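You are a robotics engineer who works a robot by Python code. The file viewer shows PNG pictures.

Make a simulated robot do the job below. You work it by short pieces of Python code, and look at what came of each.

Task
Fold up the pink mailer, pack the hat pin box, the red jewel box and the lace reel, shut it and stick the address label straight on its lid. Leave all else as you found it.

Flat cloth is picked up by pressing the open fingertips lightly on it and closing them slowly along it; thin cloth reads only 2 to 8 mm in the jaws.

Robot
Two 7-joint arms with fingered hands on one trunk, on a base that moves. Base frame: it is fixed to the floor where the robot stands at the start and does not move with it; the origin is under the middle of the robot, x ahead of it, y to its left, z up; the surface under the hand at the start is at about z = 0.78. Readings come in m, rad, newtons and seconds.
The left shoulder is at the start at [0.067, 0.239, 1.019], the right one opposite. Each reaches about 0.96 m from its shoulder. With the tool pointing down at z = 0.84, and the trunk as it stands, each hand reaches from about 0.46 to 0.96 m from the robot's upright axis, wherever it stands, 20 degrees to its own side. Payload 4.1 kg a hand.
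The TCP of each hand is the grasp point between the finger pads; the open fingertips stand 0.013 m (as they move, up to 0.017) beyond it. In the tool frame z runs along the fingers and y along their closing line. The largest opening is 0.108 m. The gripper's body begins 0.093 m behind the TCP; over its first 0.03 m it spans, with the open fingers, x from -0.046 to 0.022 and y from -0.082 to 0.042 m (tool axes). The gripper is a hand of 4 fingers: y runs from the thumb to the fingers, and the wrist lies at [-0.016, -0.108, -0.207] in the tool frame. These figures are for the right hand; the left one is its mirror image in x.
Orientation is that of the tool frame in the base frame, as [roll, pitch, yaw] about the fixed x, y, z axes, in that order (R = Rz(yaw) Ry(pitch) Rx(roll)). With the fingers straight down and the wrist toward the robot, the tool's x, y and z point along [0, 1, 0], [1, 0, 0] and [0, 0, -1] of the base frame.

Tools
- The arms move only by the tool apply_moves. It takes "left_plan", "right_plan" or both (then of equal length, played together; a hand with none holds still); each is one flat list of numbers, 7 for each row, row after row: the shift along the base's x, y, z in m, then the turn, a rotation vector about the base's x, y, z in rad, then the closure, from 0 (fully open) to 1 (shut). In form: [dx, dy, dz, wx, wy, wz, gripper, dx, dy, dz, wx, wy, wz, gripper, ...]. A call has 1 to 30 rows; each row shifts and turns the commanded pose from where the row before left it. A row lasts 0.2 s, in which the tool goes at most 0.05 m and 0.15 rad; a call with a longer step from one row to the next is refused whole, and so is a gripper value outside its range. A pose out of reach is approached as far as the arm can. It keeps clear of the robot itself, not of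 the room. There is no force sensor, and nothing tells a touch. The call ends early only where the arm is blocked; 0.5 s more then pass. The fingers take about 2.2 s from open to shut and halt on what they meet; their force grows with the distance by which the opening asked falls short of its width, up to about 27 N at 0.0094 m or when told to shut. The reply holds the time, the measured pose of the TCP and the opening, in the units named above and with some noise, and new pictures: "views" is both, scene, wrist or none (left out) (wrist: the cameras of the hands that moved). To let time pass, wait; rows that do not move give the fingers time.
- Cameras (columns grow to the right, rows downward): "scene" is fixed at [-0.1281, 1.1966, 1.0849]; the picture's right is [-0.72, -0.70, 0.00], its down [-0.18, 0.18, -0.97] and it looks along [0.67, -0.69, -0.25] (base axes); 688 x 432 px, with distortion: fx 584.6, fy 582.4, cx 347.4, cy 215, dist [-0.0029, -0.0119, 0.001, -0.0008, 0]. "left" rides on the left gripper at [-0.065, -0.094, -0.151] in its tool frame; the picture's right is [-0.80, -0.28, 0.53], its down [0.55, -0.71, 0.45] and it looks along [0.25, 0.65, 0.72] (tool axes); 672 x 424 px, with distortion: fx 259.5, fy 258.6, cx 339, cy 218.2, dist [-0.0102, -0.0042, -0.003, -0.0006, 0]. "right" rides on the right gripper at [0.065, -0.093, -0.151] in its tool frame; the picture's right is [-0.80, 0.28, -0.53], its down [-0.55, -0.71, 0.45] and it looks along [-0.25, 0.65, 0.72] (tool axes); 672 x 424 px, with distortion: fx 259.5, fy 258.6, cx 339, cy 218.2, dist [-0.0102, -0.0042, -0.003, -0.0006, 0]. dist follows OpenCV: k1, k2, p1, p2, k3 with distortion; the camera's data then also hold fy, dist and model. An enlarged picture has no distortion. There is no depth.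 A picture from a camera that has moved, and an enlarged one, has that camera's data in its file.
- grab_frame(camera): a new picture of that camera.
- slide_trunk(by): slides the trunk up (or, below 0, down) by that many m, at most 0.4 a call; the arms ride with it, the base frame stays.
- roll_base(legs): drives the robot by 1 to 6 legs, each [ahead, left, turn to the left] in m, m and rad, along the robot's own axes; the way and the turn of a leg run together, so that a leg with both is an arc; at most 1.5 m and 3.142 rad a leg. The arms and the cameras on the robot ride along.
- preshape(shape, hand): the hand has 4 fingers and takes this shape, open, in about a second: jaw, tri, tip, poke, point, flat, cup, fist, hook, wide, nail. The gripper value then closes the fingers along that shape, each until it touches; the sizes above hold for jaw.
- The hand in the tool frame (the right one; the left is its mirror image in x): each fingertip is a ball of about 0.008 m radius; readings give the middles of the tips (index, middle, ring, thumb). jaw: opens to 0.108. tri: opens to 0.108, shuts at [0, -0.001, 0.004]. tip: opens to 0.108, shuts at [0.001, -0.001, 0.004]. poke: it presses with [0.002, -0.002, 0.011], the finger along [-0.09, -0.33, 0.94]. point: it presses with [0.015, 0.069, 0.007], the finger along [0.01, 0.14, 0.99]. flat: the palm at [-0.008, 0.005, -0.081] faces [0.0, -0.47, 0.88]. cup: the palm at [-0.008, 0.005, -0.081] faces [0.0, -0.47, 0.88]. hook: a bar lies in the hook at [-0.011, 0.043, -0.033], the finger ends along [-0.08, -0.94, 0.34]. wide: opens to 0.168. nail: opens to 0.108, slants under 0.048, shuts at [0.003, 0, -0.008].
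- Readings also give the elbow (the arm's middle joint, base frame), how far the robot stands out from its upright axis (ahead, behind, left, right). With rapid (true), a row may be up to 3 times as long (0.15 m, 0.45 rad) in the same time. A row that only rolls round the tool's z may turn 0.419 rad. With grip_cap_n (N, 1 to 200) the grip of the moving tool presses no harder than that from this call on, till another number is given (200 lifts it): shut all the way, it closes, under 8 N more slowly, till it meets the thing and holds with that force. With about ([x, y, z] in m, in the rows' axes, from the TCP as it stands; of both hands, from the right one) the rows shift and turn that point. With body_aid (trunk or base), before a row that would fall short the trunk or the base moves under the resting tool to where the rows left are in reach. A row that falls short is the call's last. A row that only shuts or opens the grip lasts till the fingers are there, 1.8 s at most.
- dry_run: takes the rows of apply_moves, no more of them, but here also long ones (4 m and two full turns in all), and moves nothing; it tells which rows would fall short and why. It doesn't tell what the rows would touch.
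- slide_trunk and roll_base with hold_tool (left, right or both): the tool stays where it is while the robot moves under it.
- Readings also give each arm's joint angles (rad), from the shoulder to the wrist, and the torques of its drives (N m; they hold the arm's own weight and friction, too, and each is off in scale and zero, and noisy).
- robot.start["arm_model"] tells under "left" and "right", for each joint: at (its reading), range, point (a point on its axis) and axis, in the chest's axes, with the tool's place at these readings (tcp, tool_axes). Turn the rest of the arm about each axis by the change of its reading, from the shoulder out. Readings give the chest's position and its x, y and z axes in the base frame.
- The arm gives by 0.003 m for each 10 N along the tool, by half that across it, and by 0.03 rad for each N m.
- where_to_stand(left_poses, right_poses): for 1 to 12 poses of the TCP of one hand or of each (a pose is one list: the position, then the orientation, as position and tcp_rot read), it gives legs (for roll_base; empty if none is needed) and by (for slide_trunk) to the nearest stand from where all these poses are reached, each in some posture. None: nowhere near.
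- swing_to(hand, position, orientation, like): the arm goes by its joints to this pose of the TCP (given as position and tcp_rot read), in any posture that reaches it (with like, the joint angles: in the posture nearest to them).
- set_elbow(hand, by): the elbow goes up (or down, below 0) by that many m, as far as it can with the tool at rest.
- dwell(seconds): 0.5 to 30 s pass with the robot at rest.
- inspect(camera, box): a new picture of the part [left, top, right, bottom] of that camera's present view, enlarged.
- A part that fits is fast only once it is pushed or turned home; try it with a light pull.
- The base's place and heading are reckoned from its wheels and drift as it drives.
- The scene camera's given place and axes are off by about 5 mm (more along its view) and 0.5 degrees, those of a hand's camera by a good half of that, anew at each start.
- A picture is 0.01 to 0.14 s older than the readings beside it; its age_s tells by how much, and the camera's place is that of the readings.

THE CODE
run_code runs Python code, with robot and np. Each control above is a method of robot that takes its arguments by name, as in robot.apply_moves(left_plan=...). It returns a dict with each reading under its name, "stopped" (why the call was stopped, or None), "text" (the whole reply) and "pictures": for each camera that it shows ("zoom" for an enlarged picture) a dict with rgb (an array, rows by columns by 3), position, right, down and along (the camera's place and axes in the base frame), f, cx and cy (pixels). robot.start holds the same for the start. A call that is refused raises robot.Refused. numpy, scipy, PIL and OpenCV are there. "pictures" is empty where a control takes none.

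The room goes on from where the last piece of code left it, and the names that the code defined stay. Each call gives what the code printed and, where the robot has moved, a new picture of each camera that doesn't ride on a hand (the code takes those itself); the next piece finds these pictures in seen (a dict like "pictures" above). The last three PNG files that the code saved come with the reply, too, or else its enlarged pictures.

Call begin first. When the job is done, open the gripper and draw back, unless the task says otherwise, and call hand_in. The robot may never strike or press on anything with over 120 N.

Request:
begin()

```text
The code runs in /workdir/runs/start0.
time: 0.0
left_position: [0.4268, 0.5309, 1.049]
left_tcp_rot: [-3.14, -0.001, 1.572]
left_grip_width: 0.1075
left_shape: jaw
left_fingertips: [[-0.0091, 0.0612, 0.0045], [0.0101, 0.0614, 0.0043], [0.0272, 0.0617, 0.0], [0.0069, -0.0615, 0.0019]]
left_joint angles: [-0.126, 1.532, 0.902, 2.142, 1.641, -1.686, 0.518]
left_joint torques: [5.57, 12.54, 7.19, -1.17, -0.9, 0.57, -0.22]
left_elbow: [0.0747, 0.6224, 1.0271]
right_position: [0.6653, 0.1127, 1.0054]
right_tcp_rot: [-3.139, 0.002, 1.572]
right_grip_width: 0.1075
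right_shape: jaw
right_fingertips: [[0.0084, 0.0611, 0.0044], [-0.0106, 0.0619, 0.0041], [-0.0279, 0.0618, -0.0004], [-0.0077, -0.0604, 0.0017]]
right_joint angles: [1.752, 0.433, -1.157, 1.604, 1.138, -1.66, 1.485]
right_joint torques: [22.29, 7.72, 8.6, -1.0, -1.83, 0.19, -0.09]
right_elbow: [0.4661, -0.2277, 1.1249]
trunk travel left (down, up): [-0.525, 0.415]
robot x, y, heading: [0.0041, 0.0016, -0.005]
stands out: [0.747, 0.289, 0.695, 0.312]
chest position: [0.0032, 0.0028, 1.0185]
chest axes: [[1.0, 0.0, -0.0034], [0.0, 1.0, -0.0024], [0.0034, 0.0024, 1.0]]
at 0 s; pictures: scene
```

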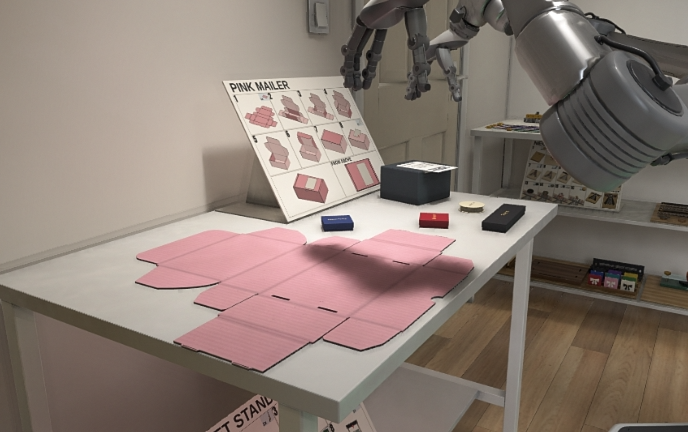

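```python
from PIL import Image
import json
print({k:(v if k!='pictures' else list(v)) for k,v in robot.start.items()})
def save(p,name):
    Image.fromarray(p['rgb']).save(name)
r=robot.inspect(camera='scene',box=[215,70,395,230]); print(r['text']); save(r['pictures']['zoom'],'a.png')
for c in ['left','right']:
    r=robot.grab_frame(camera=c); save(r['pictures'][c],c+'.png'); print({k:v for k,v in r['pictures'][c].items() if k!='rgb'})
```

```text
{'stopped': None, 'text': 'time: 0.0\nleft_position: [0.4268, 0.5309, 1.049]\nleft_tcp_rot: [-3.14, -0.001, 1.572]\nleft_grip_width: 0.1075\nleft_shape: jaw\nleft_fingertips: [[-0.0091, 0.0612, 0.0045], [0.0101, 0.0614, 0.0043], [0.0272, 0.0617, 0.0], [0.0069, -0.0615, 0.0019]]\nleft_joint angles: [-0.126, 1.532, 0.902, 2.142, 1.641, -1.686, 0.518]\nleft_joint torques: [5.57, 12.54, 7.19, -1.17, -0.9, 0.57, -0.22]\nleft_elbow: [0.0747, 0.6224, 1.0271]\nright_position: [0.6653, 0.1127, 1.0054]\nright_tcp_rot: [-3.139, 0.002, 1.572]\nright_grip_width: 0.1075\nright_shape: jaw\nright_fingertips: [[0.0084, 0.0611, 0.0044], [-0.0106, 0.0619, 0.0041], [-0.0279, 0.0618, -0.0004], [-0.0077, -0.0604, 0.0017]]\nright_joint angles: [1.752, 0.433, -1.157, 1.604, 1.138, -1.66, 1.485]\nright_joint torques: [22.29, 7.72, 8.6, -1.0, -1.83, 0.19, -0.09]\nright_elbow: [0.4661, -0.2277, 1.1249]\ntrunk travel left (down, up): [-0.525, 0.415]\nrobot x, y, heading: [0.0041, 0.0016, -0.005]\nstands out: [0.747, 0.289, 0.695, 0.312]\nchest position: [0.0032, 0.0028, 1.0185]\nchest axes: [[1.0, 0.0, -0.0034], [0.0, 1.0, -0.0024], [0.0034, 0.0024, 1.0]]', 'time': 0.0, 'left_position': [0.4268, 0.5309, 1.049], 'left_tcp_rot': [-3.14, -0.001, 1.572], 'left_grip_width': 0.1075, 'left_shape': 'jaw', 'left_fingertips': [[-0.0091, 0.0612, 0.0045], [0.0101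, 0.0614, 0.0043], [0.0272, 0.0617, 0.0], [0.0069, -0.0615, 0.0019]], 'left_joint angles': [-0.126, 1.532, 0.902, 2.142, 1.641, -1.686, 0.518], 'left_joint torques': [5.57, 12.54, 7.19, -1.17, -0.9, 0.57, -0.22], 'left_elbow': [0.0747, 0.6224, 1.0271], 'right_position': [0.6653, 0.1127, 1.0054], 'right_tcp_rot': [-3.139, 0.002, 1.572], 'right_grip_width': 0.1075, 'right_shape': 'jaw', 'right_fingertips': [[0.0084, 0.0611, 0.0044], [-0.0106, 0.0619, 0.0041], [-0.0279, 0.0618, -0.0004], [-0.0077, -0.0604, 0.0017]], 'right_joint angles': [1.752, 0.433, -1.157, 1.604, 1.138, -1.66, 1.485], 'right_joint torques': [22.29, 7.72, 8.6, -1.0, -1.83, 0.19, -0.09], 'right_elbow': [0.4661, -0.2277, 1.1249], 'trunk travel left (down, up)': [-0.525, 0.415], 'robot x, y, heading': [0.0041, 0.0016, -0.005], 'stands out': [0.747, 0.289, 0.695, 0.312], 'chest position': [0.0032, 0.0028, 1.0185], 'chest axes': [[1.0, 0.0, -0.0034], [0.0, 1.0, -0.0024], [0.0034, 0.0024, 1.0]], 'pictures': ['scene', 'right', 'left'], 'arm_model': {'left': {'at': [-0.12514, 1.5331, 0.90164, 2.14117, 1.63991, -1.68616, 0.51906], 'range': [[-1.15192, 2.96706], [-0.40143, 2.56563], [-2.56563, 2.56563], [0.03491, 2.51327], [-2.86234, 2.86234], [-2.00713, 2.00713], [-3.00197, 3.00197]], 'point': [[0.0666, 0.1632, 0.0009], [0.0639, 0.2367, 0.0013], [0.0591, 0.3514, -0.0025], [0.0703, 0.6207, 0.011], [0.1463, 0.5958, 0.0869], [0.3103, 0.5412, 0.2442], [0.3437, 0.5413, 0.2005]], 'axis': [[0.001, -0.9546, -0.2979], [0.9926, 0.0372, -0.1158], [0.0412, -0.9986, 0.0328], [0.7075, 0.006, -0.7067], [-0.616, 0.4952, -0.6126], [-0.3943, -0.8671, -0.3044], [-0.6064, -0.0033, 0.7951]], 'slides': [False, False, False, False, False, False, False], 'tcp': [0.4197, 0.5258, 0.0378], 'tool_axes': [[-0.0002, 1.0, 0.0041], [1.0, 0.0001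, 0.0058], [0.0058, 0.0041, -1.0]]}, 'right': {'at': [1.75283, 0.43214, -1.15663, 1.60326, 1.13778, -1.66051, 1.4858], 'range': [[-1.15192, 2.96706], [-0.40143, 2.56563], [-2.56563, 2.56563], [0.03491, 2.51327], [-2.86234, 2.86234], [-2.00713, 2.00713], [-3.00197, 3.00197]], 'point': [[0.0666, -0.1682, 0.0001], [0.0879, -0.2342, 0.0246], [0.1998, -0.2426, 0.0491], [0.4623, -0.2311, 0.1105], [0.4945, -0.1276, 0.1307], [0.5492, 0.0893, 0.1984], [0.5826, 0.0895, 0.1547]], 'axis': [[-0.001, -0.9561, 0.2932], [0.1842, -0.2883, -0.9396], [0.9742, -0.0734, 0.2135], [-0.2212, -0.1202, 0.9678], [0.0137, 0.9919, 0.1263], [0.7924, -0.0878, 0.6037], [0.6062, 0.0026, -0.7953]], 'slides': [False, False, False, False, False, False, False], 'tcp': [0.6586, 0.1062, -0.0079], 'tool_axes': [[0.0008, 1.0, 0.0038], [1.0, -0.0008, 0.0055], [0.0055, 0.0038, -1.0]]}}}
2.69 times; it has an f, cx and cy of its own
{'position': array([0.3335, 0.4664, 1.202 ]), 'right': array([-0.2827, -0.7975, -0.533 ]), 'down': array([-0.7061,  0.5492, -0.447 ]), 'along': array([ 0.6492,  0.2499, -0.7184]), 'f': 259.5, 'cx': 339.0, 'cy': 218.2, 'fy': 258.6, 'dist': array([-0.0102, -0.0042, -0.003 , -0.0006,  0.    ]), 'model': 'radial', 'age_s': 0.12}
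{'position': array([0.5717, 0.1756, 1.1564]), 'right': array([ 0.2833, -0.7958,  0.5353]), 'down': array([-0.7066, -0.5505, -0.4445]), 'along': array([ 0.6485, -0.2522, -0.7182]), 'f': 259.5, 'cx': 339.0, 'cy': 218.2, 'fy': 258.6, 'dist': array([-0.0102, -0.0042, -0.003 , -0.0006,  0.    ]), 'model': 'radial', 'age_s': 0.104}
at 0 s; pictures: a.png, left.png, right.png
```

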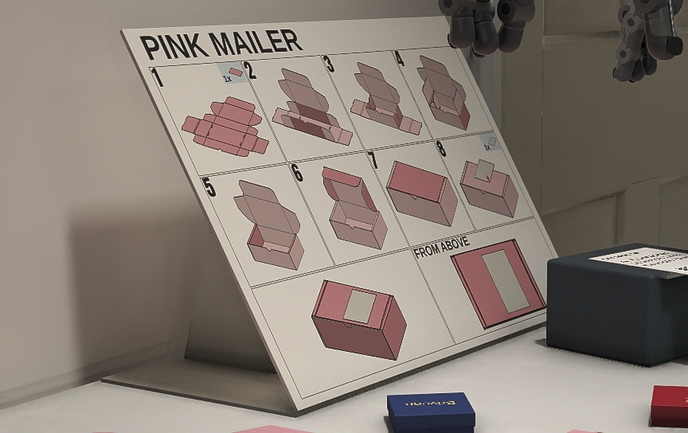

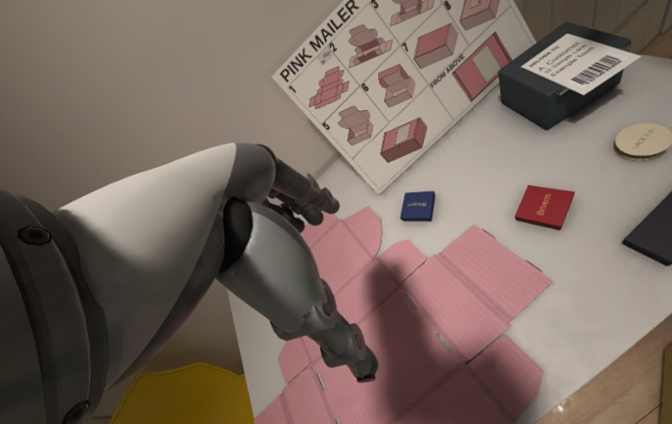

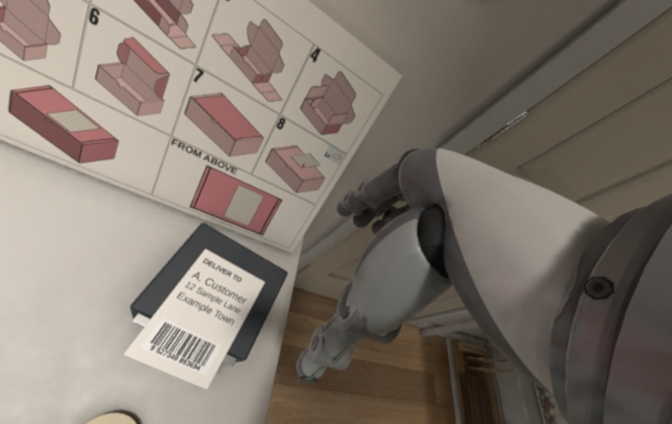

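```python
r=robot.inspect(camera='scene',box=[230,85,345,160]); save(r['pictures']['zoom'],'a.png')
r=robot.inspect(camera='scene',box=[255,118,375,195]); save(r['pictures']['zoom'],'b.png')
r=robot.inspect(camera='scene',box=[120,200,500,400]); save(r['pictures']['zoom'],'c.png')
```

```text
at 0 s; pictures: a.png, b.png, c.png
```

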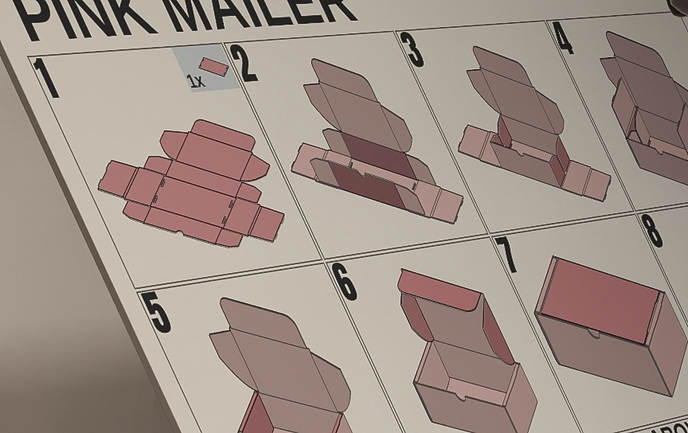

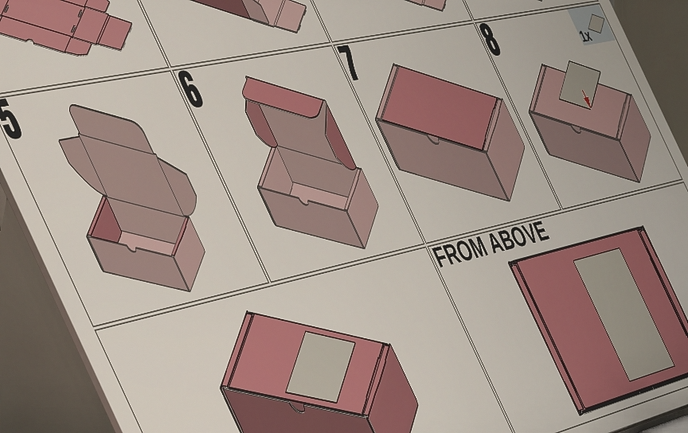

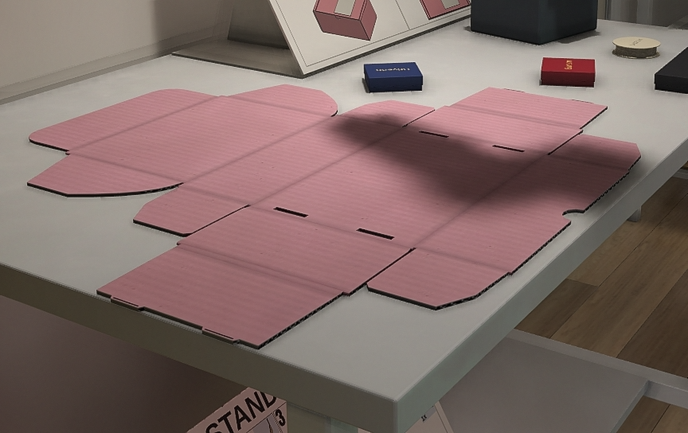

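```python
import cv2
from scipy.spatial.transform import Rotation as Rot
np.set_printoptions(precision=4,suppress=True,linewidth=160)
def KD(p):
    K=np.array([[p['f'],0,p['cx']],[0,p.get('fy',p['f']),p['cy']],[0,0,1.]])
    d=np.array(p.get('dist',np.zeros(5)),float) if p.get('dist') is not None else np.zeros(5)
    return K,d
def camR(p):
    R=np.array([p['right'],p['down'],p['along']],float)
    U,_,V=np.linalg.svd(R); return U@V
def proj(p,X):
    X=np.atleast_2d(np.array(X,float)); K,d=KD(p)
    c=(X-np.array(p['position']))@camR(p).T
    x=c[:,0]/c[:,2]; y=c[:,1]/c[:,2]; r2=x*x+y*y
    k=1+d[0]*r2+d[1]*r2*r2+d[4]*r2**3
    xd=x*k+2*d[2]*x*y+d[3]*(r2+2*x*x); yd=y*k+d[2]*(r2+2*y*y)+2*d[3]*x*y
    o=np.stack([K[0,0]*xd+K[0,2],K[1,1]*yd+K[1,2]],1)
    o[(c[:,2]<0.01)|(r2>4)]=-1e4
    return o
def ray(p,uv):
    K,d=KD(p); n=cv2.undistortPoints(np.array(uv,float).reshape(-1,1,2),K,d).reshape(-1,2)
    v=np.c_[n,np.ones(len(n))]@camR(p); return v/np.linalg.norm(v,axis=1,keepdims=True)
def onz(p,uv,z):
    v=ray(p,uv); o=np.array(p['position']); return o+v*((z-o[2])/v[:,2])[:,None]
def onplane(p,uv,P,n):
    v=ray(p,uv); o=np.array(p['position']); n=np.array(n,float); return o+v*(((np.array(P)-o)@n)/(v@n))[:,None]
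def tri(obs):
    A=np.zeros((3,3)); b=np.zeros(3)
    for p,uv in obs:
        v=ray(p,[uv])[0]; M=np.eye(3)-np.outer(v,v); A+=M; b+=M@np.array(p['position'])
    X=np.linalg.solve(A,b)
    return X,[np.round(proj(p,X)[0]-uv,1) for p,uv in obs]
def ortho(p,z,xr,yr,res=0.001,grid=0.05,name=None):
    xs=np.arange(xr[1],xr[0],-res); ys=np.arange(yr[1],yr[0],-res)
    Y,X=np.meshgrid(ys,xs); P=np.stack([X.ravel(),Y.ravel(),np.full(X.size,z)],1)
    uv=proj(p,P).astype(np.float32).reshape(len(xs),len(ys),2)
    im=cv2.remap(p['rgb'],uv[...,0],uv[...,1],cv2.INTER_CUBIC).copy()
    if grid:
        ov=im.copy()
        for x in np.arange(np.ceil(xr[0]/grid)*grid,xr[1],grid):
            r=int(round((xr[1]-x)/res)); cv2.line(ov,(0,r),(im.shape[1],r),(0,255,255),1); cv2.putText(im,'%.2f'%x,(0,r-2),0,0.4,(255,255,0),1); cv2.putText(ov,'%.2f'%x,(0,r-2),0,0.4,(255,255,0),1)
        for y in np.arange(np.ceil(yr[0]/grid)*grid,yr[1],grid):
            c=int(round((yr[1]-y)/res)); cv2.line(ov,(c,0),(c,im.shape[0]),(0,255,255),1); cv2.putText(im,'%.2f'%y,(c+2,10),0,0.4,(255,255,0),1); cv2.putText(ov,'%.2f'%y,(c+2,10),0,0.4,(255,255,0),1)
        im=cv2.addWeighted(im,0.75,ov,0.25,0)
    if name: Image.fromarray(im).save(name)
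    return im
def grab(c): return robot.grab_frame(camera=c)['pictures'][c]
S0=grab('scene'); L0=grab('left'); R0=grab('right')
ortho(S0,0.78,(0.25,1.05),(-0.15,0.95),name='a.png'); ortho(L0,0.78,(0.25,1.05),(-0.15,0.95),name='b.png');
```

```text
at 0 s; pictures: a.png, b.png
```

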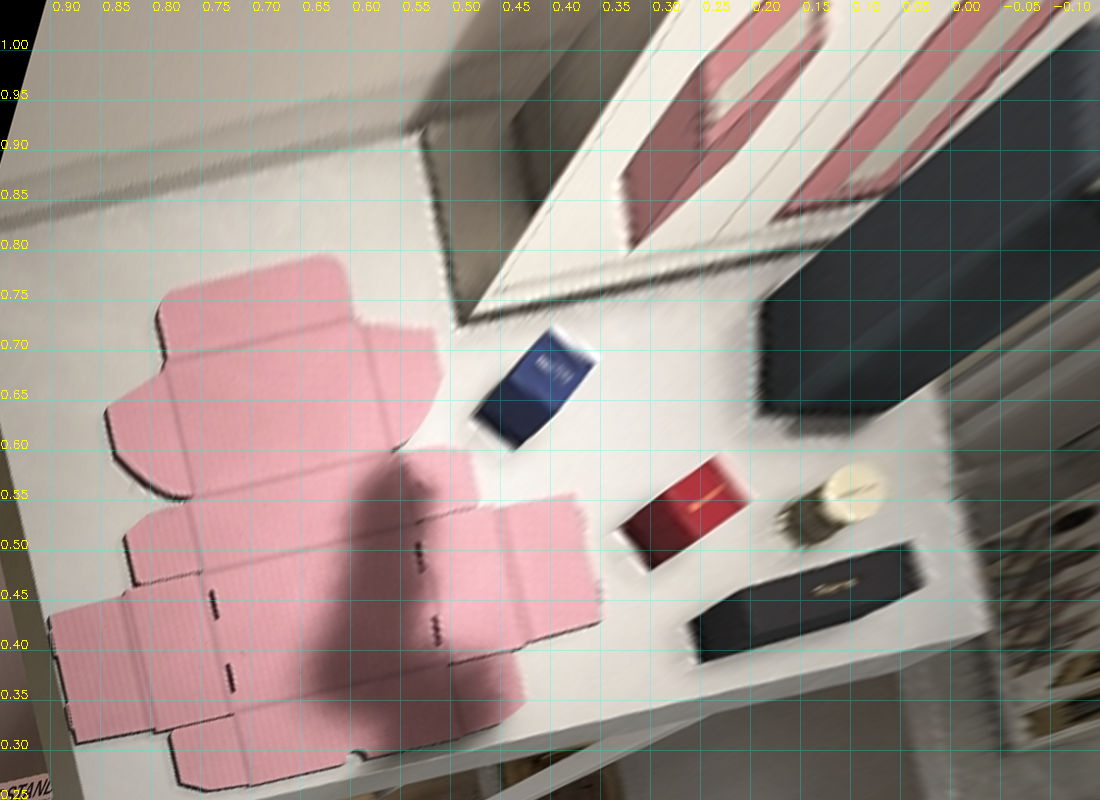

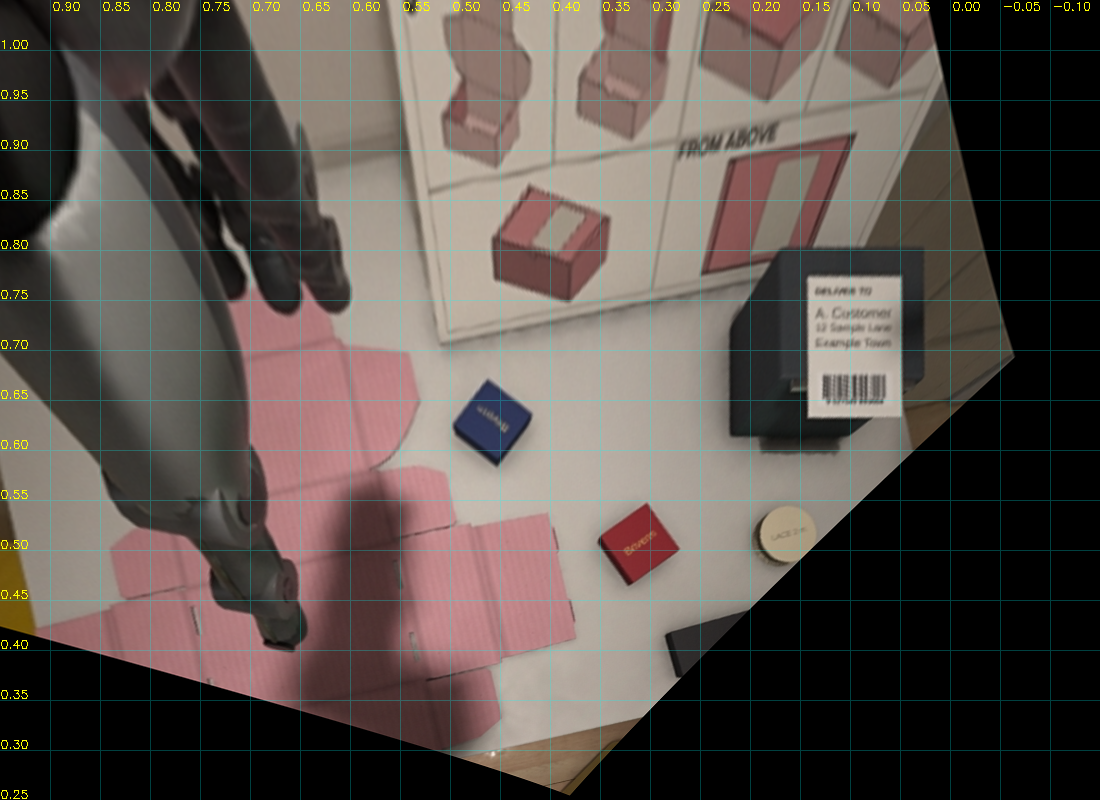

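```python
ST={}; CMD={}; GR={'left':0.0,'right':0.0}
def upd(r):
    for k,v in r.items():
        if k not in('pictures','text'): ST[k]=v
    return r
upd(robot.start)
def meas(h): return np.array(ST[h+'_position']),Rot.from_euler('xyz',ST[h+'_tcp_rot']).as_matrix()
def sync(h=None):
    for k in ([h] if h else ['left','right']): CMD[k]=meas(k)
sync()
def rv(v): return Rot.from_rotvec(np.array(v,float)).as_matrix()
def rlog(R): return Rot.from_matrix(R).as_rotvec()
def eul(R): return list(map(float,Rot.from_matrix(R).as_euler('xyz')))
RD=np.array([[0,1,0],[1,0,0],[0,0,-1.]]).T
def rows_for(paths,step=0.04,astep=0.12):
    # paths: {hand:[(p,R,g),...]} equal length
    hs=list(paths); cur={h:(CMD[h][0].copy(),CMD[h][1].copy(),GR[h]) for h in hs}; rows={h:[] for h in hs}
    for i in range(len(paths[hs[0]])):
        n=1; d={}
        for h in hs:
            p,R,g=paths[h][i]
            p=cur[h][0] if p is None else np.array(p,float); R=cur[h][1] if R is None else R; g=cur[h][2] if g is None else g
            dp=p-cur[h][0]; w=rlog(R@cur[h][1].T); d[h]=(dp,w,g,p,R)
            n=max(n,int(np.ceil(np.linalg.norm(dp)/step-1e-6)),int(np.ceil(np.linalg.norm(w)/astep-1e-6)))
        for h in hs:
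            dp,w,g,p,R=d[h]; g0=cur[h][2]
            for k in range(n): rows[h].append(list(dp/n)+list(w/n)+[float(np.clip(g0+(g-g0)*(k+1)/n,0,1))])
            cur[h]=(p,R,g)
    return rows
def play(paths,step=0.04,astep=0.12,verbose=True,**kw):
    rows=rows_for(paths,step,astep); hs=list(rows); N=len(rows[hs[0]])
    for a in range(0,N,30):
        args={h+'_plan':[float(x) for r in rows[h][a:a+30] for x in r] for h in hs}
        r=upd(robot.apply_moves(**args,**kw))
        for h in hs:
            p,R=CMD[h]
            for row in rows[h][a:a+30]: p=p+np.array(row[:3]); R=rv(row[3:6])@R; GR[h]=row[6]
            CMD[h]=(p,R)
        if r['stopped']:
            print('STOPPED',r['stopped']); print(r['text'][:400])
            for h in hs: sync(h)
            return False
    if verbose:
        for h in hs:
            p,R=meas(h); print(h,'at',p,'err mm',np.round((p-CMD[h][0])*1e3,1),'rot',np.round(rlog(R@CMD[h][1].T),3),'w',ST[h+'_grip_width'])
    return True
def dry(paths,step=0.04,astep=0.12):
    rows=rows_for(paths,step,astep)
    r=robot.dry_run(**{h+'_plan':[float(x) for r in rows[h] for x in r] for h in rows}); return r['text']
Rz=lambda a: rv([0,0,np.radians(a)]); Ry=lambda a: rv([0,np.radians(a),0]); Rx=lambda a: rv([np.radians(a),0,0])
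print(dry({'left':[([0.35,0.53,1.10],Rz(70)@RD,0)]},0.5,2))
```

```text
left hand would fall short: row 1 (row 1: joint 1, 6 at its end (1 is at the shoulder); short by 0.01 m and 0.122 rad; another posture of the arm reaches the last pose; with body_aid the robot looks for a place from which the rows are in reach)
left fingertips at the last pose, as now bent (base frame): [[0.378, 0.583, 1.099], [0.361, 0.591, 1.099], [0.344, 0.597, 1.103], [0.321, 0.474, 1.1]]
at 0 s; pictures: scene
```

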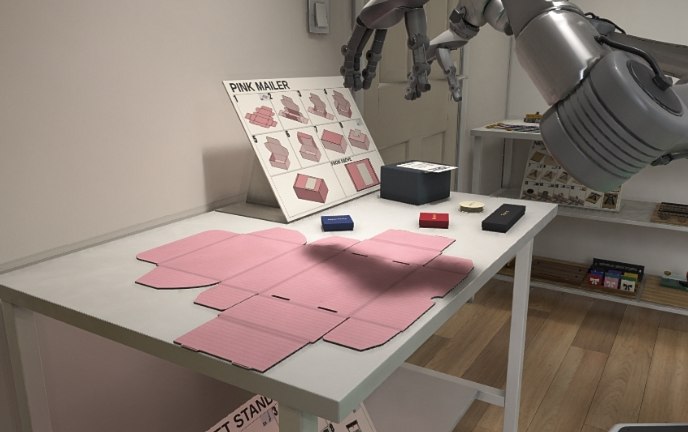

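```python
AM=robot.start['arm_model']
def fkc(h,q,full=False):
    m=AM[h]; R=np.eye(3); t=np.zeros(3); pts=[]; axs=[]
    for i in range(7):
        a=np.array(m['axis'][i]); a=a/np.linalg.norm(a); p=np.array(m['point'][i])
        pts.append(R@p+t); axs.append(R@a)
        Ri=rv(a*(q[i]-m['at'][i])); t=R@(p-Ri@p)+t; R=R@Ri
    P=R@np.array(m['tcp'])+t; T=R@np.array(m['tool_axes']).T
    return (P,T,np.array(pts),np.array(axs)) if full else (P,T)
def chest(): return np.array(ST['chest position']),np.array(ST['chest axes']).T
for h in ['left','right']:
    P,T=fkc(h,ST[h+'_joint angles']); c,C=chest(); print(c+C@P,meas(h)[0])
print(dry({'left':[([0.33,0.62,1.08],Rz(50)@RD,0)]},0.5,2))
```

```text
[0.4228 0.5285 1.053 ] [0.4268 0.5309 1.049 ]
[0.6619 0.1085 1.0076] [0.6653 0.1127 1.0054]
every row is in reach
left fingertips at the last pose, as now bent (base frame): [[0.375, 0.66, 1.079], [0.361, 0.673, 1.079], [0.347, 0.684, 1.083], [0.284, 0.577, 1.08]]
at 0 s; pictures: scene
```

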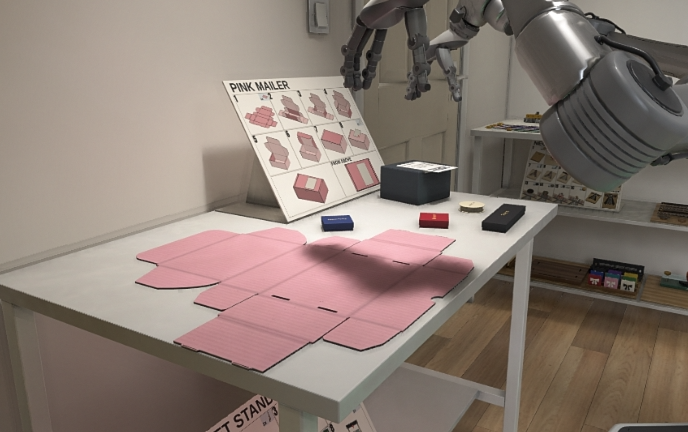

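```python
r=upd(robot.preshape(shape='fist',hand='left')); print(ST['left_fingertips'])
play({'left':[([0.33,0.62,1.08],Rz(50)@RD,0)]})
L1=grab('left'); save(L1,'a.png')
```

```text
[[-0.0076, 0.0178, -0.0184], [0.0097, -0.0072, -0.0581], [0.0266, -0.0103, -0.0648], [-0.0096, 0.0249, -0.0293]]
left at [0.3297 0.6191 1.082 ] err mm [-0.3 -0.9  2. ] rot [0.001 0.003 0.002] w 0.0
at 4 s; pictures: scene, a.png
```

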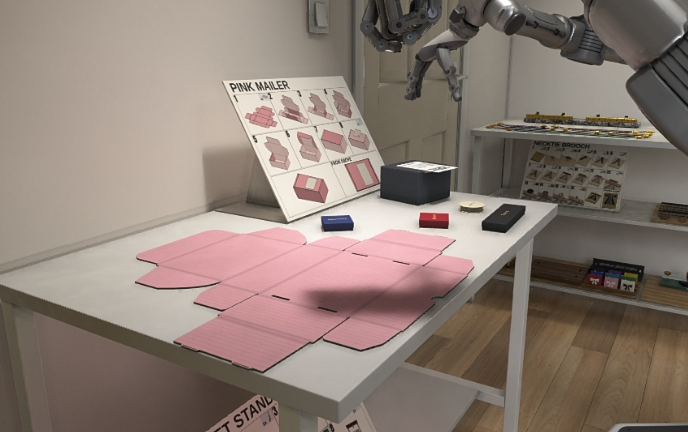

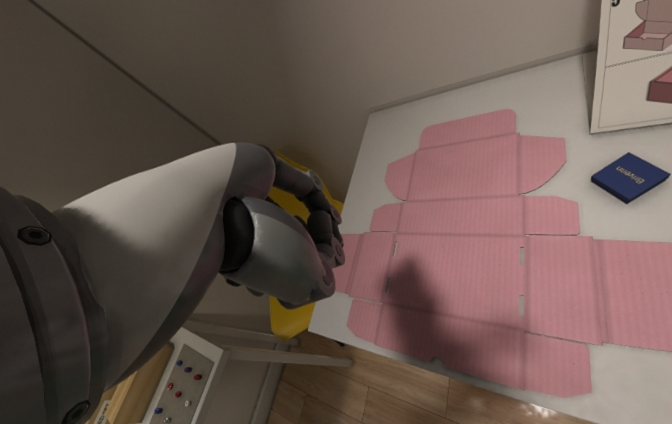

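```python
print(onz(L1,[(283,365),(262,423),(350,362),(342,345)],0.0))
ortho(L1,0.0,(-0.6,1.2),(0.2,2.2),res=0.0025,grid=0.2,name='a.png')
ortho(L1,0.783,(0.2,0.95),(0.25,1.05),res=0.0008,name='b.png');
```

```text
[[-0.216   1.5246  0.    ]
 [-0.5039  1.4819  0.    ]
 [ 0.008   1.1542  0.    ]
 [ 0.0521  1.2322  0.    ]]
at 4 s; pictures: a.png, b.png
```

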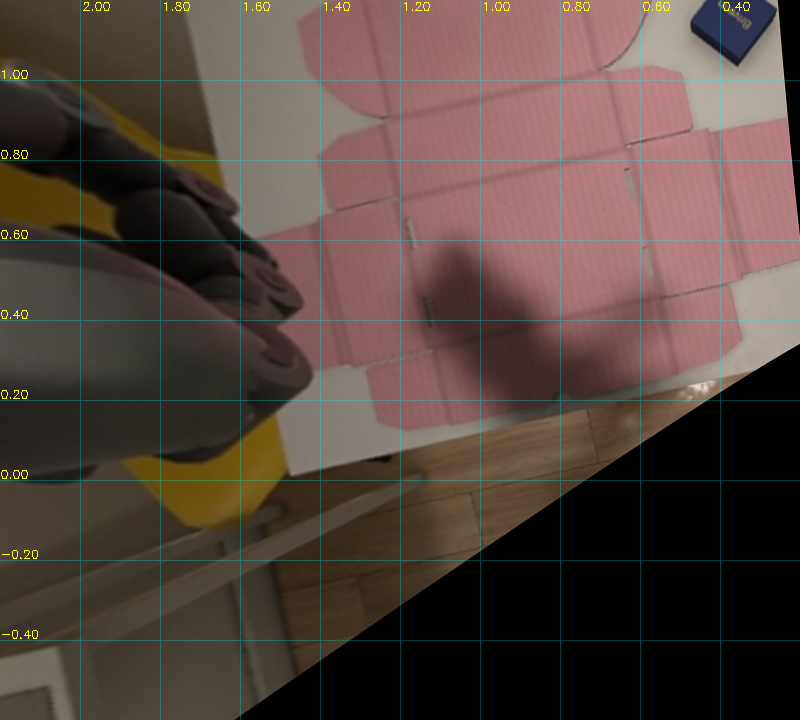

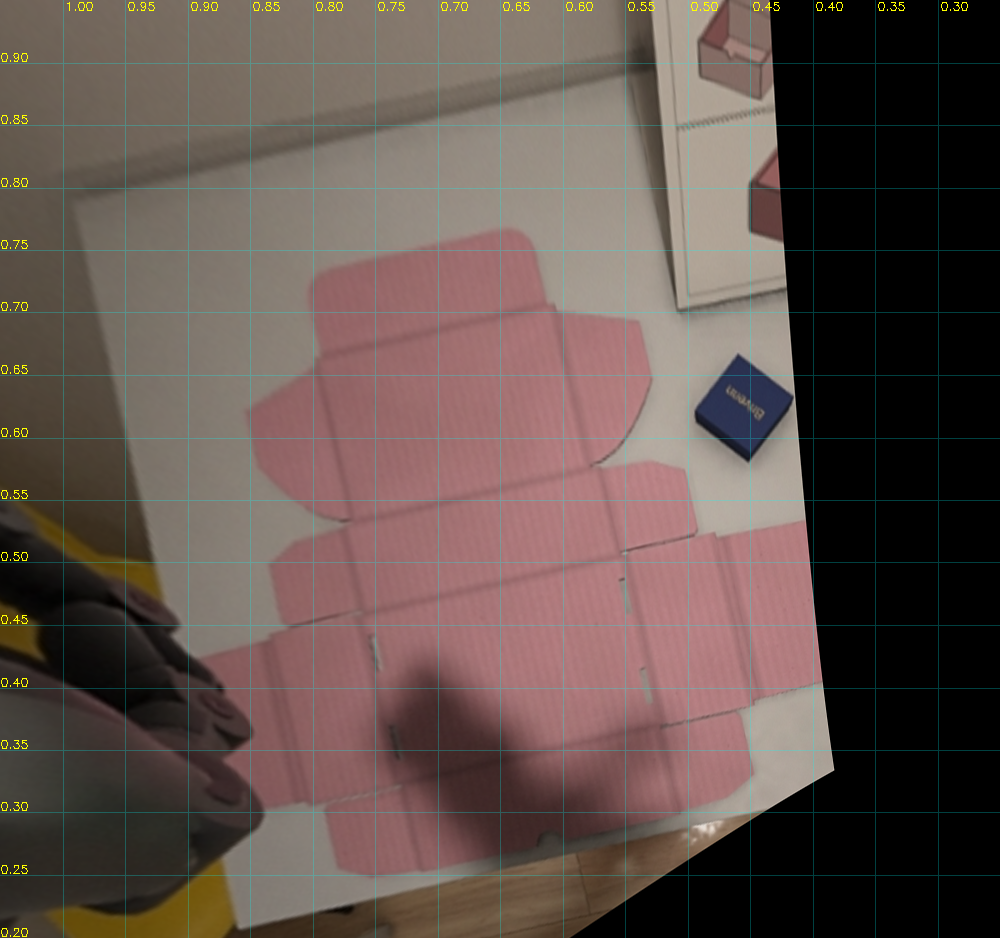

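```python
for R,p in [(Rz(95)@RD@rv([0,0,0]),[0.1,0.75,1.1]),(Rz(100)@Ry(-35)@RD,[0.1,0.78,1.15])]:
    print(dry({'left':[(p,R,0)]},0.5,2))
```

```text
left hand would fall short: row 1 (row 1: joint 1, 6 at its end (1 is at the shoulder); short by 0.11 m and 0.332 rad; another posture of the arm reaches the last pose; with body_aid the robot looks for a place from which the rows are in reach)
left fingertips at the last pose, as now bent (base frame): [[0.106, 0.761, 1.12], [0.089, 0.74, 1.165], [0.073, 0.736, 1.17], [0.106, 0.769, 1.133]]
every row is in reach
left fingertips at the last pose, as now bent (base frame): [[0.107, 0.78, 1.173], [0.095, 0.735, 1.199], [0.08, 0.728, 1.202], [0.108, 0.779, 1.189]]
at 4 s; pictures: scene
```

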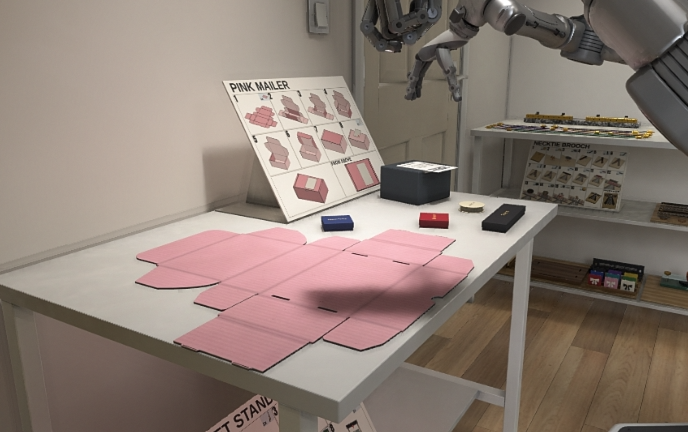

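```python
play({'left':[([0.1,0.78,1.15],Rz(100)@Ry(-35)@RD,0)]})
L2=grab('left'); save(L2,'a.png'); print(proj(L2,[S0['position'],[0,1.15,0]]), ST['left_elbow'])
```

```text
left at [0.0997 0.7784 1.1544] err mm [-0.3 -1.6  4.4] rot [-0.    -0.     0.002] w 0.0
[[321.6761 229.8702]
 [553.3208 471.8403]] [-0.1361, 0.5725, 1.0328]
at 7 s; pictures: scene, a.png
```

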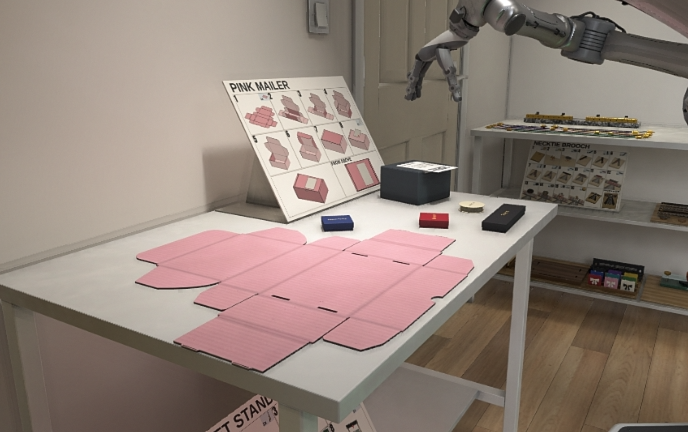

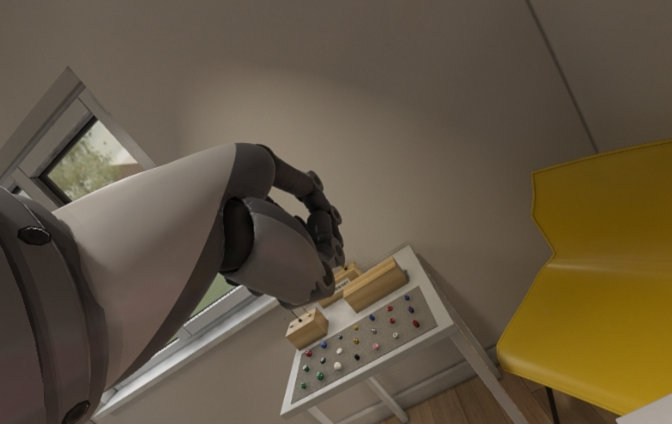

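```python
pth={'left':[([0.33,0.62,1.08],Rz(50)@RD,0),([0.5,0.27,1.05],Rz(-10)@RD,0)],'right':[([0.6,-0.05,1.05],RD,0),([0.5,-0.27,1.05],Rz(10)@RD,0)]}
print(dry(pth,0.5,2))
play(pth)
print(ST['left_joint angles'],ST['right_joint angles'],ST['left_elbow'],ST['right_elbow'],ST['stands out'],ST['robot x, y, heading'])
```

```text
every row is in reach
left fingertips at the last pose, as now bent (base frame): [[0.509, 0.259, 1.07], [0.492, 0.281, 1.115], [0.493, 0.297, 1.12], [0.516, 0.257, 1.083]]
right fingertips at the last pose, as now bent (base frame): [[0.557, -0.253, 1.047], [0.562, -0.272, 1.047], [0.565, -0.29, 1.051], [0.44, -0.29, 1.048]]
left at [0.5007 0.2672 1.0544] err mm [ 0.7 -2.8  4.4] rot [-0.002  0.003 -0.004] w 0.0
right at [ 0.4984 -0.2719  1.05  ] err mm [-1.6 -1.9 -0. ] rot [ 0.003 -0.004 -0.   ] w 0.1075
[-0.815, 2.164, 1.34, 2.29, 1.677, -1.147, 1.007] [1.391, 1.607, -0.73, 2.421, 1.614, -1.424, 1.063] [0.1612, 0.5523, 1.2226] [0.2165, -0.5786, 1.1486] [0.582, 0.289, 0.63, 0.649] [0.0041, 0.0016, -0.005]
at 12 s; pictures: scene
```

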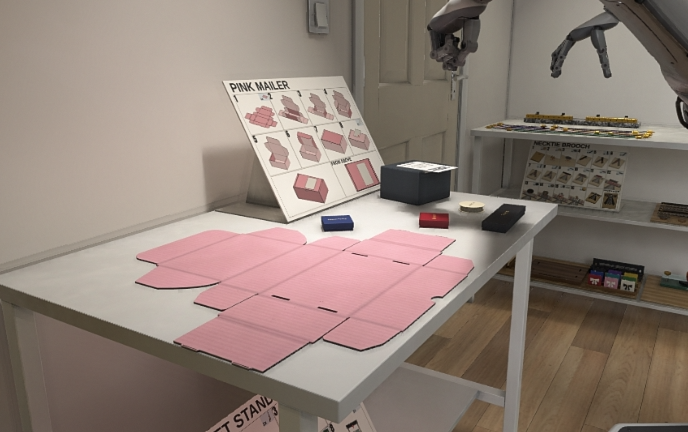

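```python
r=upd(robot.roll_base(legs=[[-0.09,0,0],[0,0,0.22],[0,0.52,0]])); print(r['text']); sync()
```

```text
time: 16.5
left_position: [0.2238, 0.8674, 1.0543]
left_tcp_rot: [-3.139, 0.001, 1.62]
left_grip_width: 0.0
left_shape: fist
left_fingertips: [[-0.008, 0.0108, -0.0168], [0.0109, -0.0081, -0.0617], [0.0278, -0.0096, -0.0671], [-0.0088, 0.0186, -0.0304]]
left_joint angles: [-0.815, 2.164, 1.34, 2.29, 1.677, -1.147, 1.007]
left_joint torques: [8.79, 2.09, 6.94, -3.24, -1.34, 0.3, -0.22]
left_elbow: [-0.1719, 1.0716, 1.2229]
right_position: [0.3435, 0.3412, 1.05]
right_tcp_rot: [3.14, -0.005, 1.969]
right_grip_width: 0.1075
right_shape: jaw
right_fingertips: [[0.0084, 0.0611, 0.0044], [-0.0106, 0.0619, 0.0041], [-0.0279, 0.0618, -0.0004], [-0.0077, -0.0604, 0.0017]]
right_joint angles: [1.391, 1.607, -0.73, 2.419, 1.614, -1.424, 1.063]
right_joint torques: [11.85, 5.17, 6.79, -3.99, -1.62, 0.63, 0.0]
right_elbow: [0.1324, -0.0246, 1.1504]
trunk travel left (down, up): [-0.529, 0.411]
robot x, y, heading: [-0.2027, 0.4939, 0.229]
stands out: [0.582, 0.289, 0.629, 0.65]
chest position: [-0.2014, 0.4963, 1.0229]
chest axes: [[0.9744, 0.225, -0.0027], [-0.225, 0.9744, 0.001], [0.0028, -0.0004, 1.0]]
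at 16 s; pictures: scene
```

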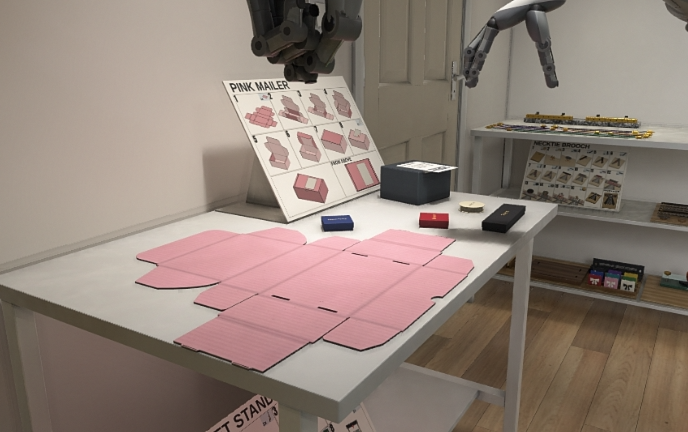

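```python
OW=np.array([0.414,0.641,0.0]); RW=Rz(12.6)
def meas(h): return RW.T@(np.array(ST[h+'_position'])-OW),RW.T@Rot.from_euler('xyz',ST[h+'_tcp_rot']).as_matrix()
def toW(p): return RW.T@(np.array(p)-OW)
def chest(): return toW(ST['chest position']),RW.T@np.array(ST['chest axes']).T
def b_rows(rows): return [float(x) for r in rows for x in list(RW@np.array(r[:3]))+list(RW@np.array(r[3:6]))+[r[6]]]
def play(paths,step=0.04,astep=0.12,verbose=True,**kw):
    rows=rows_for(paths,step,astep); hs=list(rows); N=len(rows[hs[0]])
    for a in range(0,N,30):
        args={h+'_plan':b_rows(rows[h][a:a+30]) for h in hs}
        r=upd(robot.apply_moves(**args,**kw))
        for h in hs:
            p,R=CMD[h]
            for row in rows[h][a:a+30]: p=p+np.array(row[:3]); R=rv(row[3:6])@R; GR[h]=row[6]
            CMD[h]=(p,R)
        if r['stopped']:
            print('STOPPED',r['stopped']); print(r['text'][:400])
            for h in hs: sync(h); print(h,CMD[h][0])
            return False
    if verbose:
        for h in hs:
            p,R=meas(h); print(h,'at',p,'err mm',np.round((p-CMD[h][0])*1e3,1),'rot',np.round(rlog(R@CMD[h][1].T),3),'w',ST[h+'_grip_width'])
    return True
def dry(paths,step=0.5,astep=2):
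    rows=rows_for(paths,step,astep)
    r=robot.dry_run(**{h+'_plan':b_rows(rows[h]) for h in rows}); return '\n'.join(l for l in r['text'].split('\n') if 'fingertips at' not in l)
CORR={c:(np.zeros(3),np.zeros(3)) for c in ['scene','left','right']}  # (dpos in cam axes, drot in cam axes)
def camW(p,c):
    q=dict(p); q['cam']=c; q['pos0']=toW(p['position']); R=camR(p)@RW; q['R0']=R
    return recorr(q)
def recorr(q):
    dp,dr=CORR[q['cam']]; R=rv(dr)@q['R0']; q['position']=q['pos0']+q['R0'].T@dp
    q['right'],q['down'],q['along']=R; return q
def grab(c):
    r=robot.grab_frame(camera=c); return camW(r['pictures'][c],c)
def zoom(c,box,name=None):
    p=camW(robot.inspect(camera=c,box=[int(b) for b in box])['pictures']['zoom'],c)
    if name: save(p,name)
    return p
sync(); print(CMD, chest())
upd(robot.preshape(shape='fist',hand='right'))
VIEWS=[]
pth={'left':[([-0.10,0.14,1.0],Rz(0)@RD,0)],'right':[([-0.10,-0.14,1.0],Rz(0)@RD,0)]}
print(dry(pth)); play(pth); 
for c in ['left','right']: p=grab(c); VIEWS.append(p); save(p,c+'.png')
```

```text
{'left': (array([-0.1362,  0.2624,  1.0543]), array([[ 0.1699,  0.9855, -0.0027],
       [ 0.9855, -0.1699, -0.0005],
       [-0.001 , -0.0026, -1.    ]])), 'right': (array([-0.1342, -0.2772,  1.05  ]), array([[-0.1773,  0.9841,  0.0007],
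       [ 0.9841,  0.1773,  0.0052],
       [ 0.005 ,  0.0016, -1.    ]]))} (array([-0.6321, -0.007 ,  1.0229]), array([[ 1.    , -0.007 ,  0.0026],
       [ 0.007 ,  1.    , -0.001 ],
       [-0.0027,  0.001 ,  1.    ]]))
every row is in reach
left at [-0.0989  0.1428  1.0006] err mm [1.1 2.8 0.6] rot [ 0.004 -0.002 -0.003] w 0.0
right at [-0.1001 -0.14    1.0014] err mm [-0.1 -0.   1.4] rot [-0.002 -0.003  0.003] w 0.0001
at 20 s; pictures: scene, left.png, right.png
```

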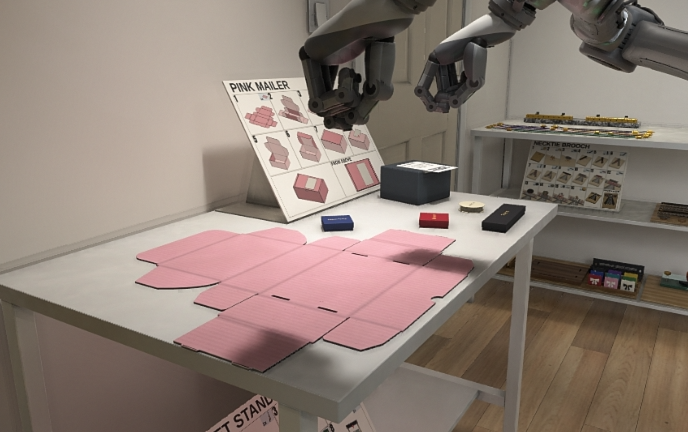

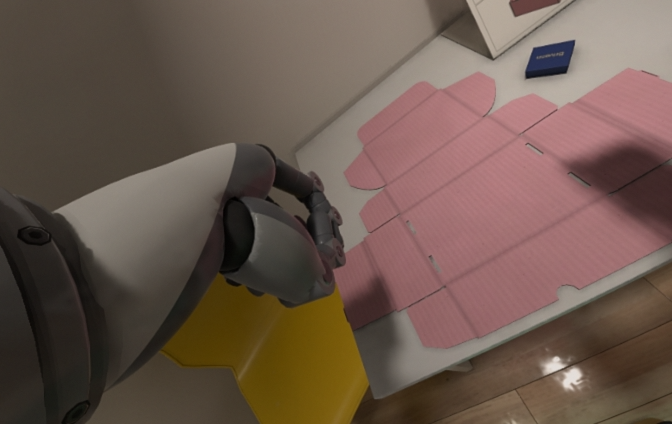

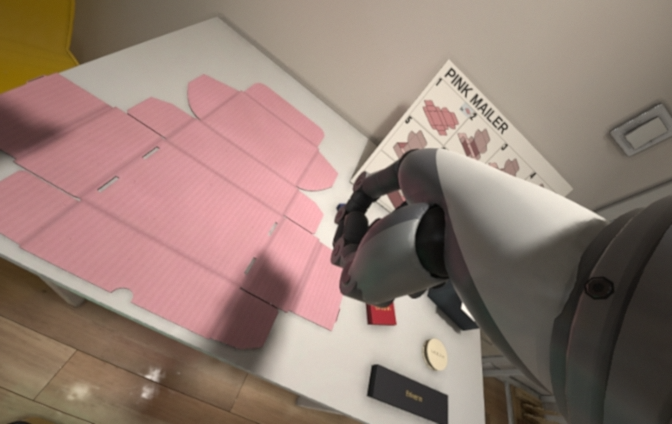

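```python
pth={'left':[([0.06,0.20,0.98],Rz(20)@RD,0)],'right':[([0.06,-0.20,0.98],Rz(-20)@RD,0)]}
print(dry(pth)); play(pth); 
for c in ['left','right']: p=grab(c); VIEWS.append(p)
SC=grab('scene')
ims=[ortho(p,0.783,(-0.2,0.4),(-0.32,0.32),res=0.001) for p in VIEWS]
Image.fromarray(np.vstack([np.hstack(ims[:2]),np.hstack(ims[2:])])).save('a.png')
ortho(SC,0.783,(-0.2,0.4),(-0.32,0.32),res=0.001,name='b.png');
```

```text
left hand would fall short: row 1 (row 1: joint 1, 2 at its end (1 is at the shoulder); short by 0.127 m and 0.262 rad; another posture of the arm reaches the last pose; with body_aid the robot looks for a place from which the rows are in reach)
left at [-0.0571  0.1592  0.9955] err mm [-117.1  -40.8   15.5] rot [-0.003 -0.004 -0.261] w 0.0
right at [-0.0385 -0.1639  0.9921] err mm [-98.5  36.1  12.1] rot [-0.001  0.001  0.213] w 0.0001
at 21 s; pictures: scene, a.png, b.png
```

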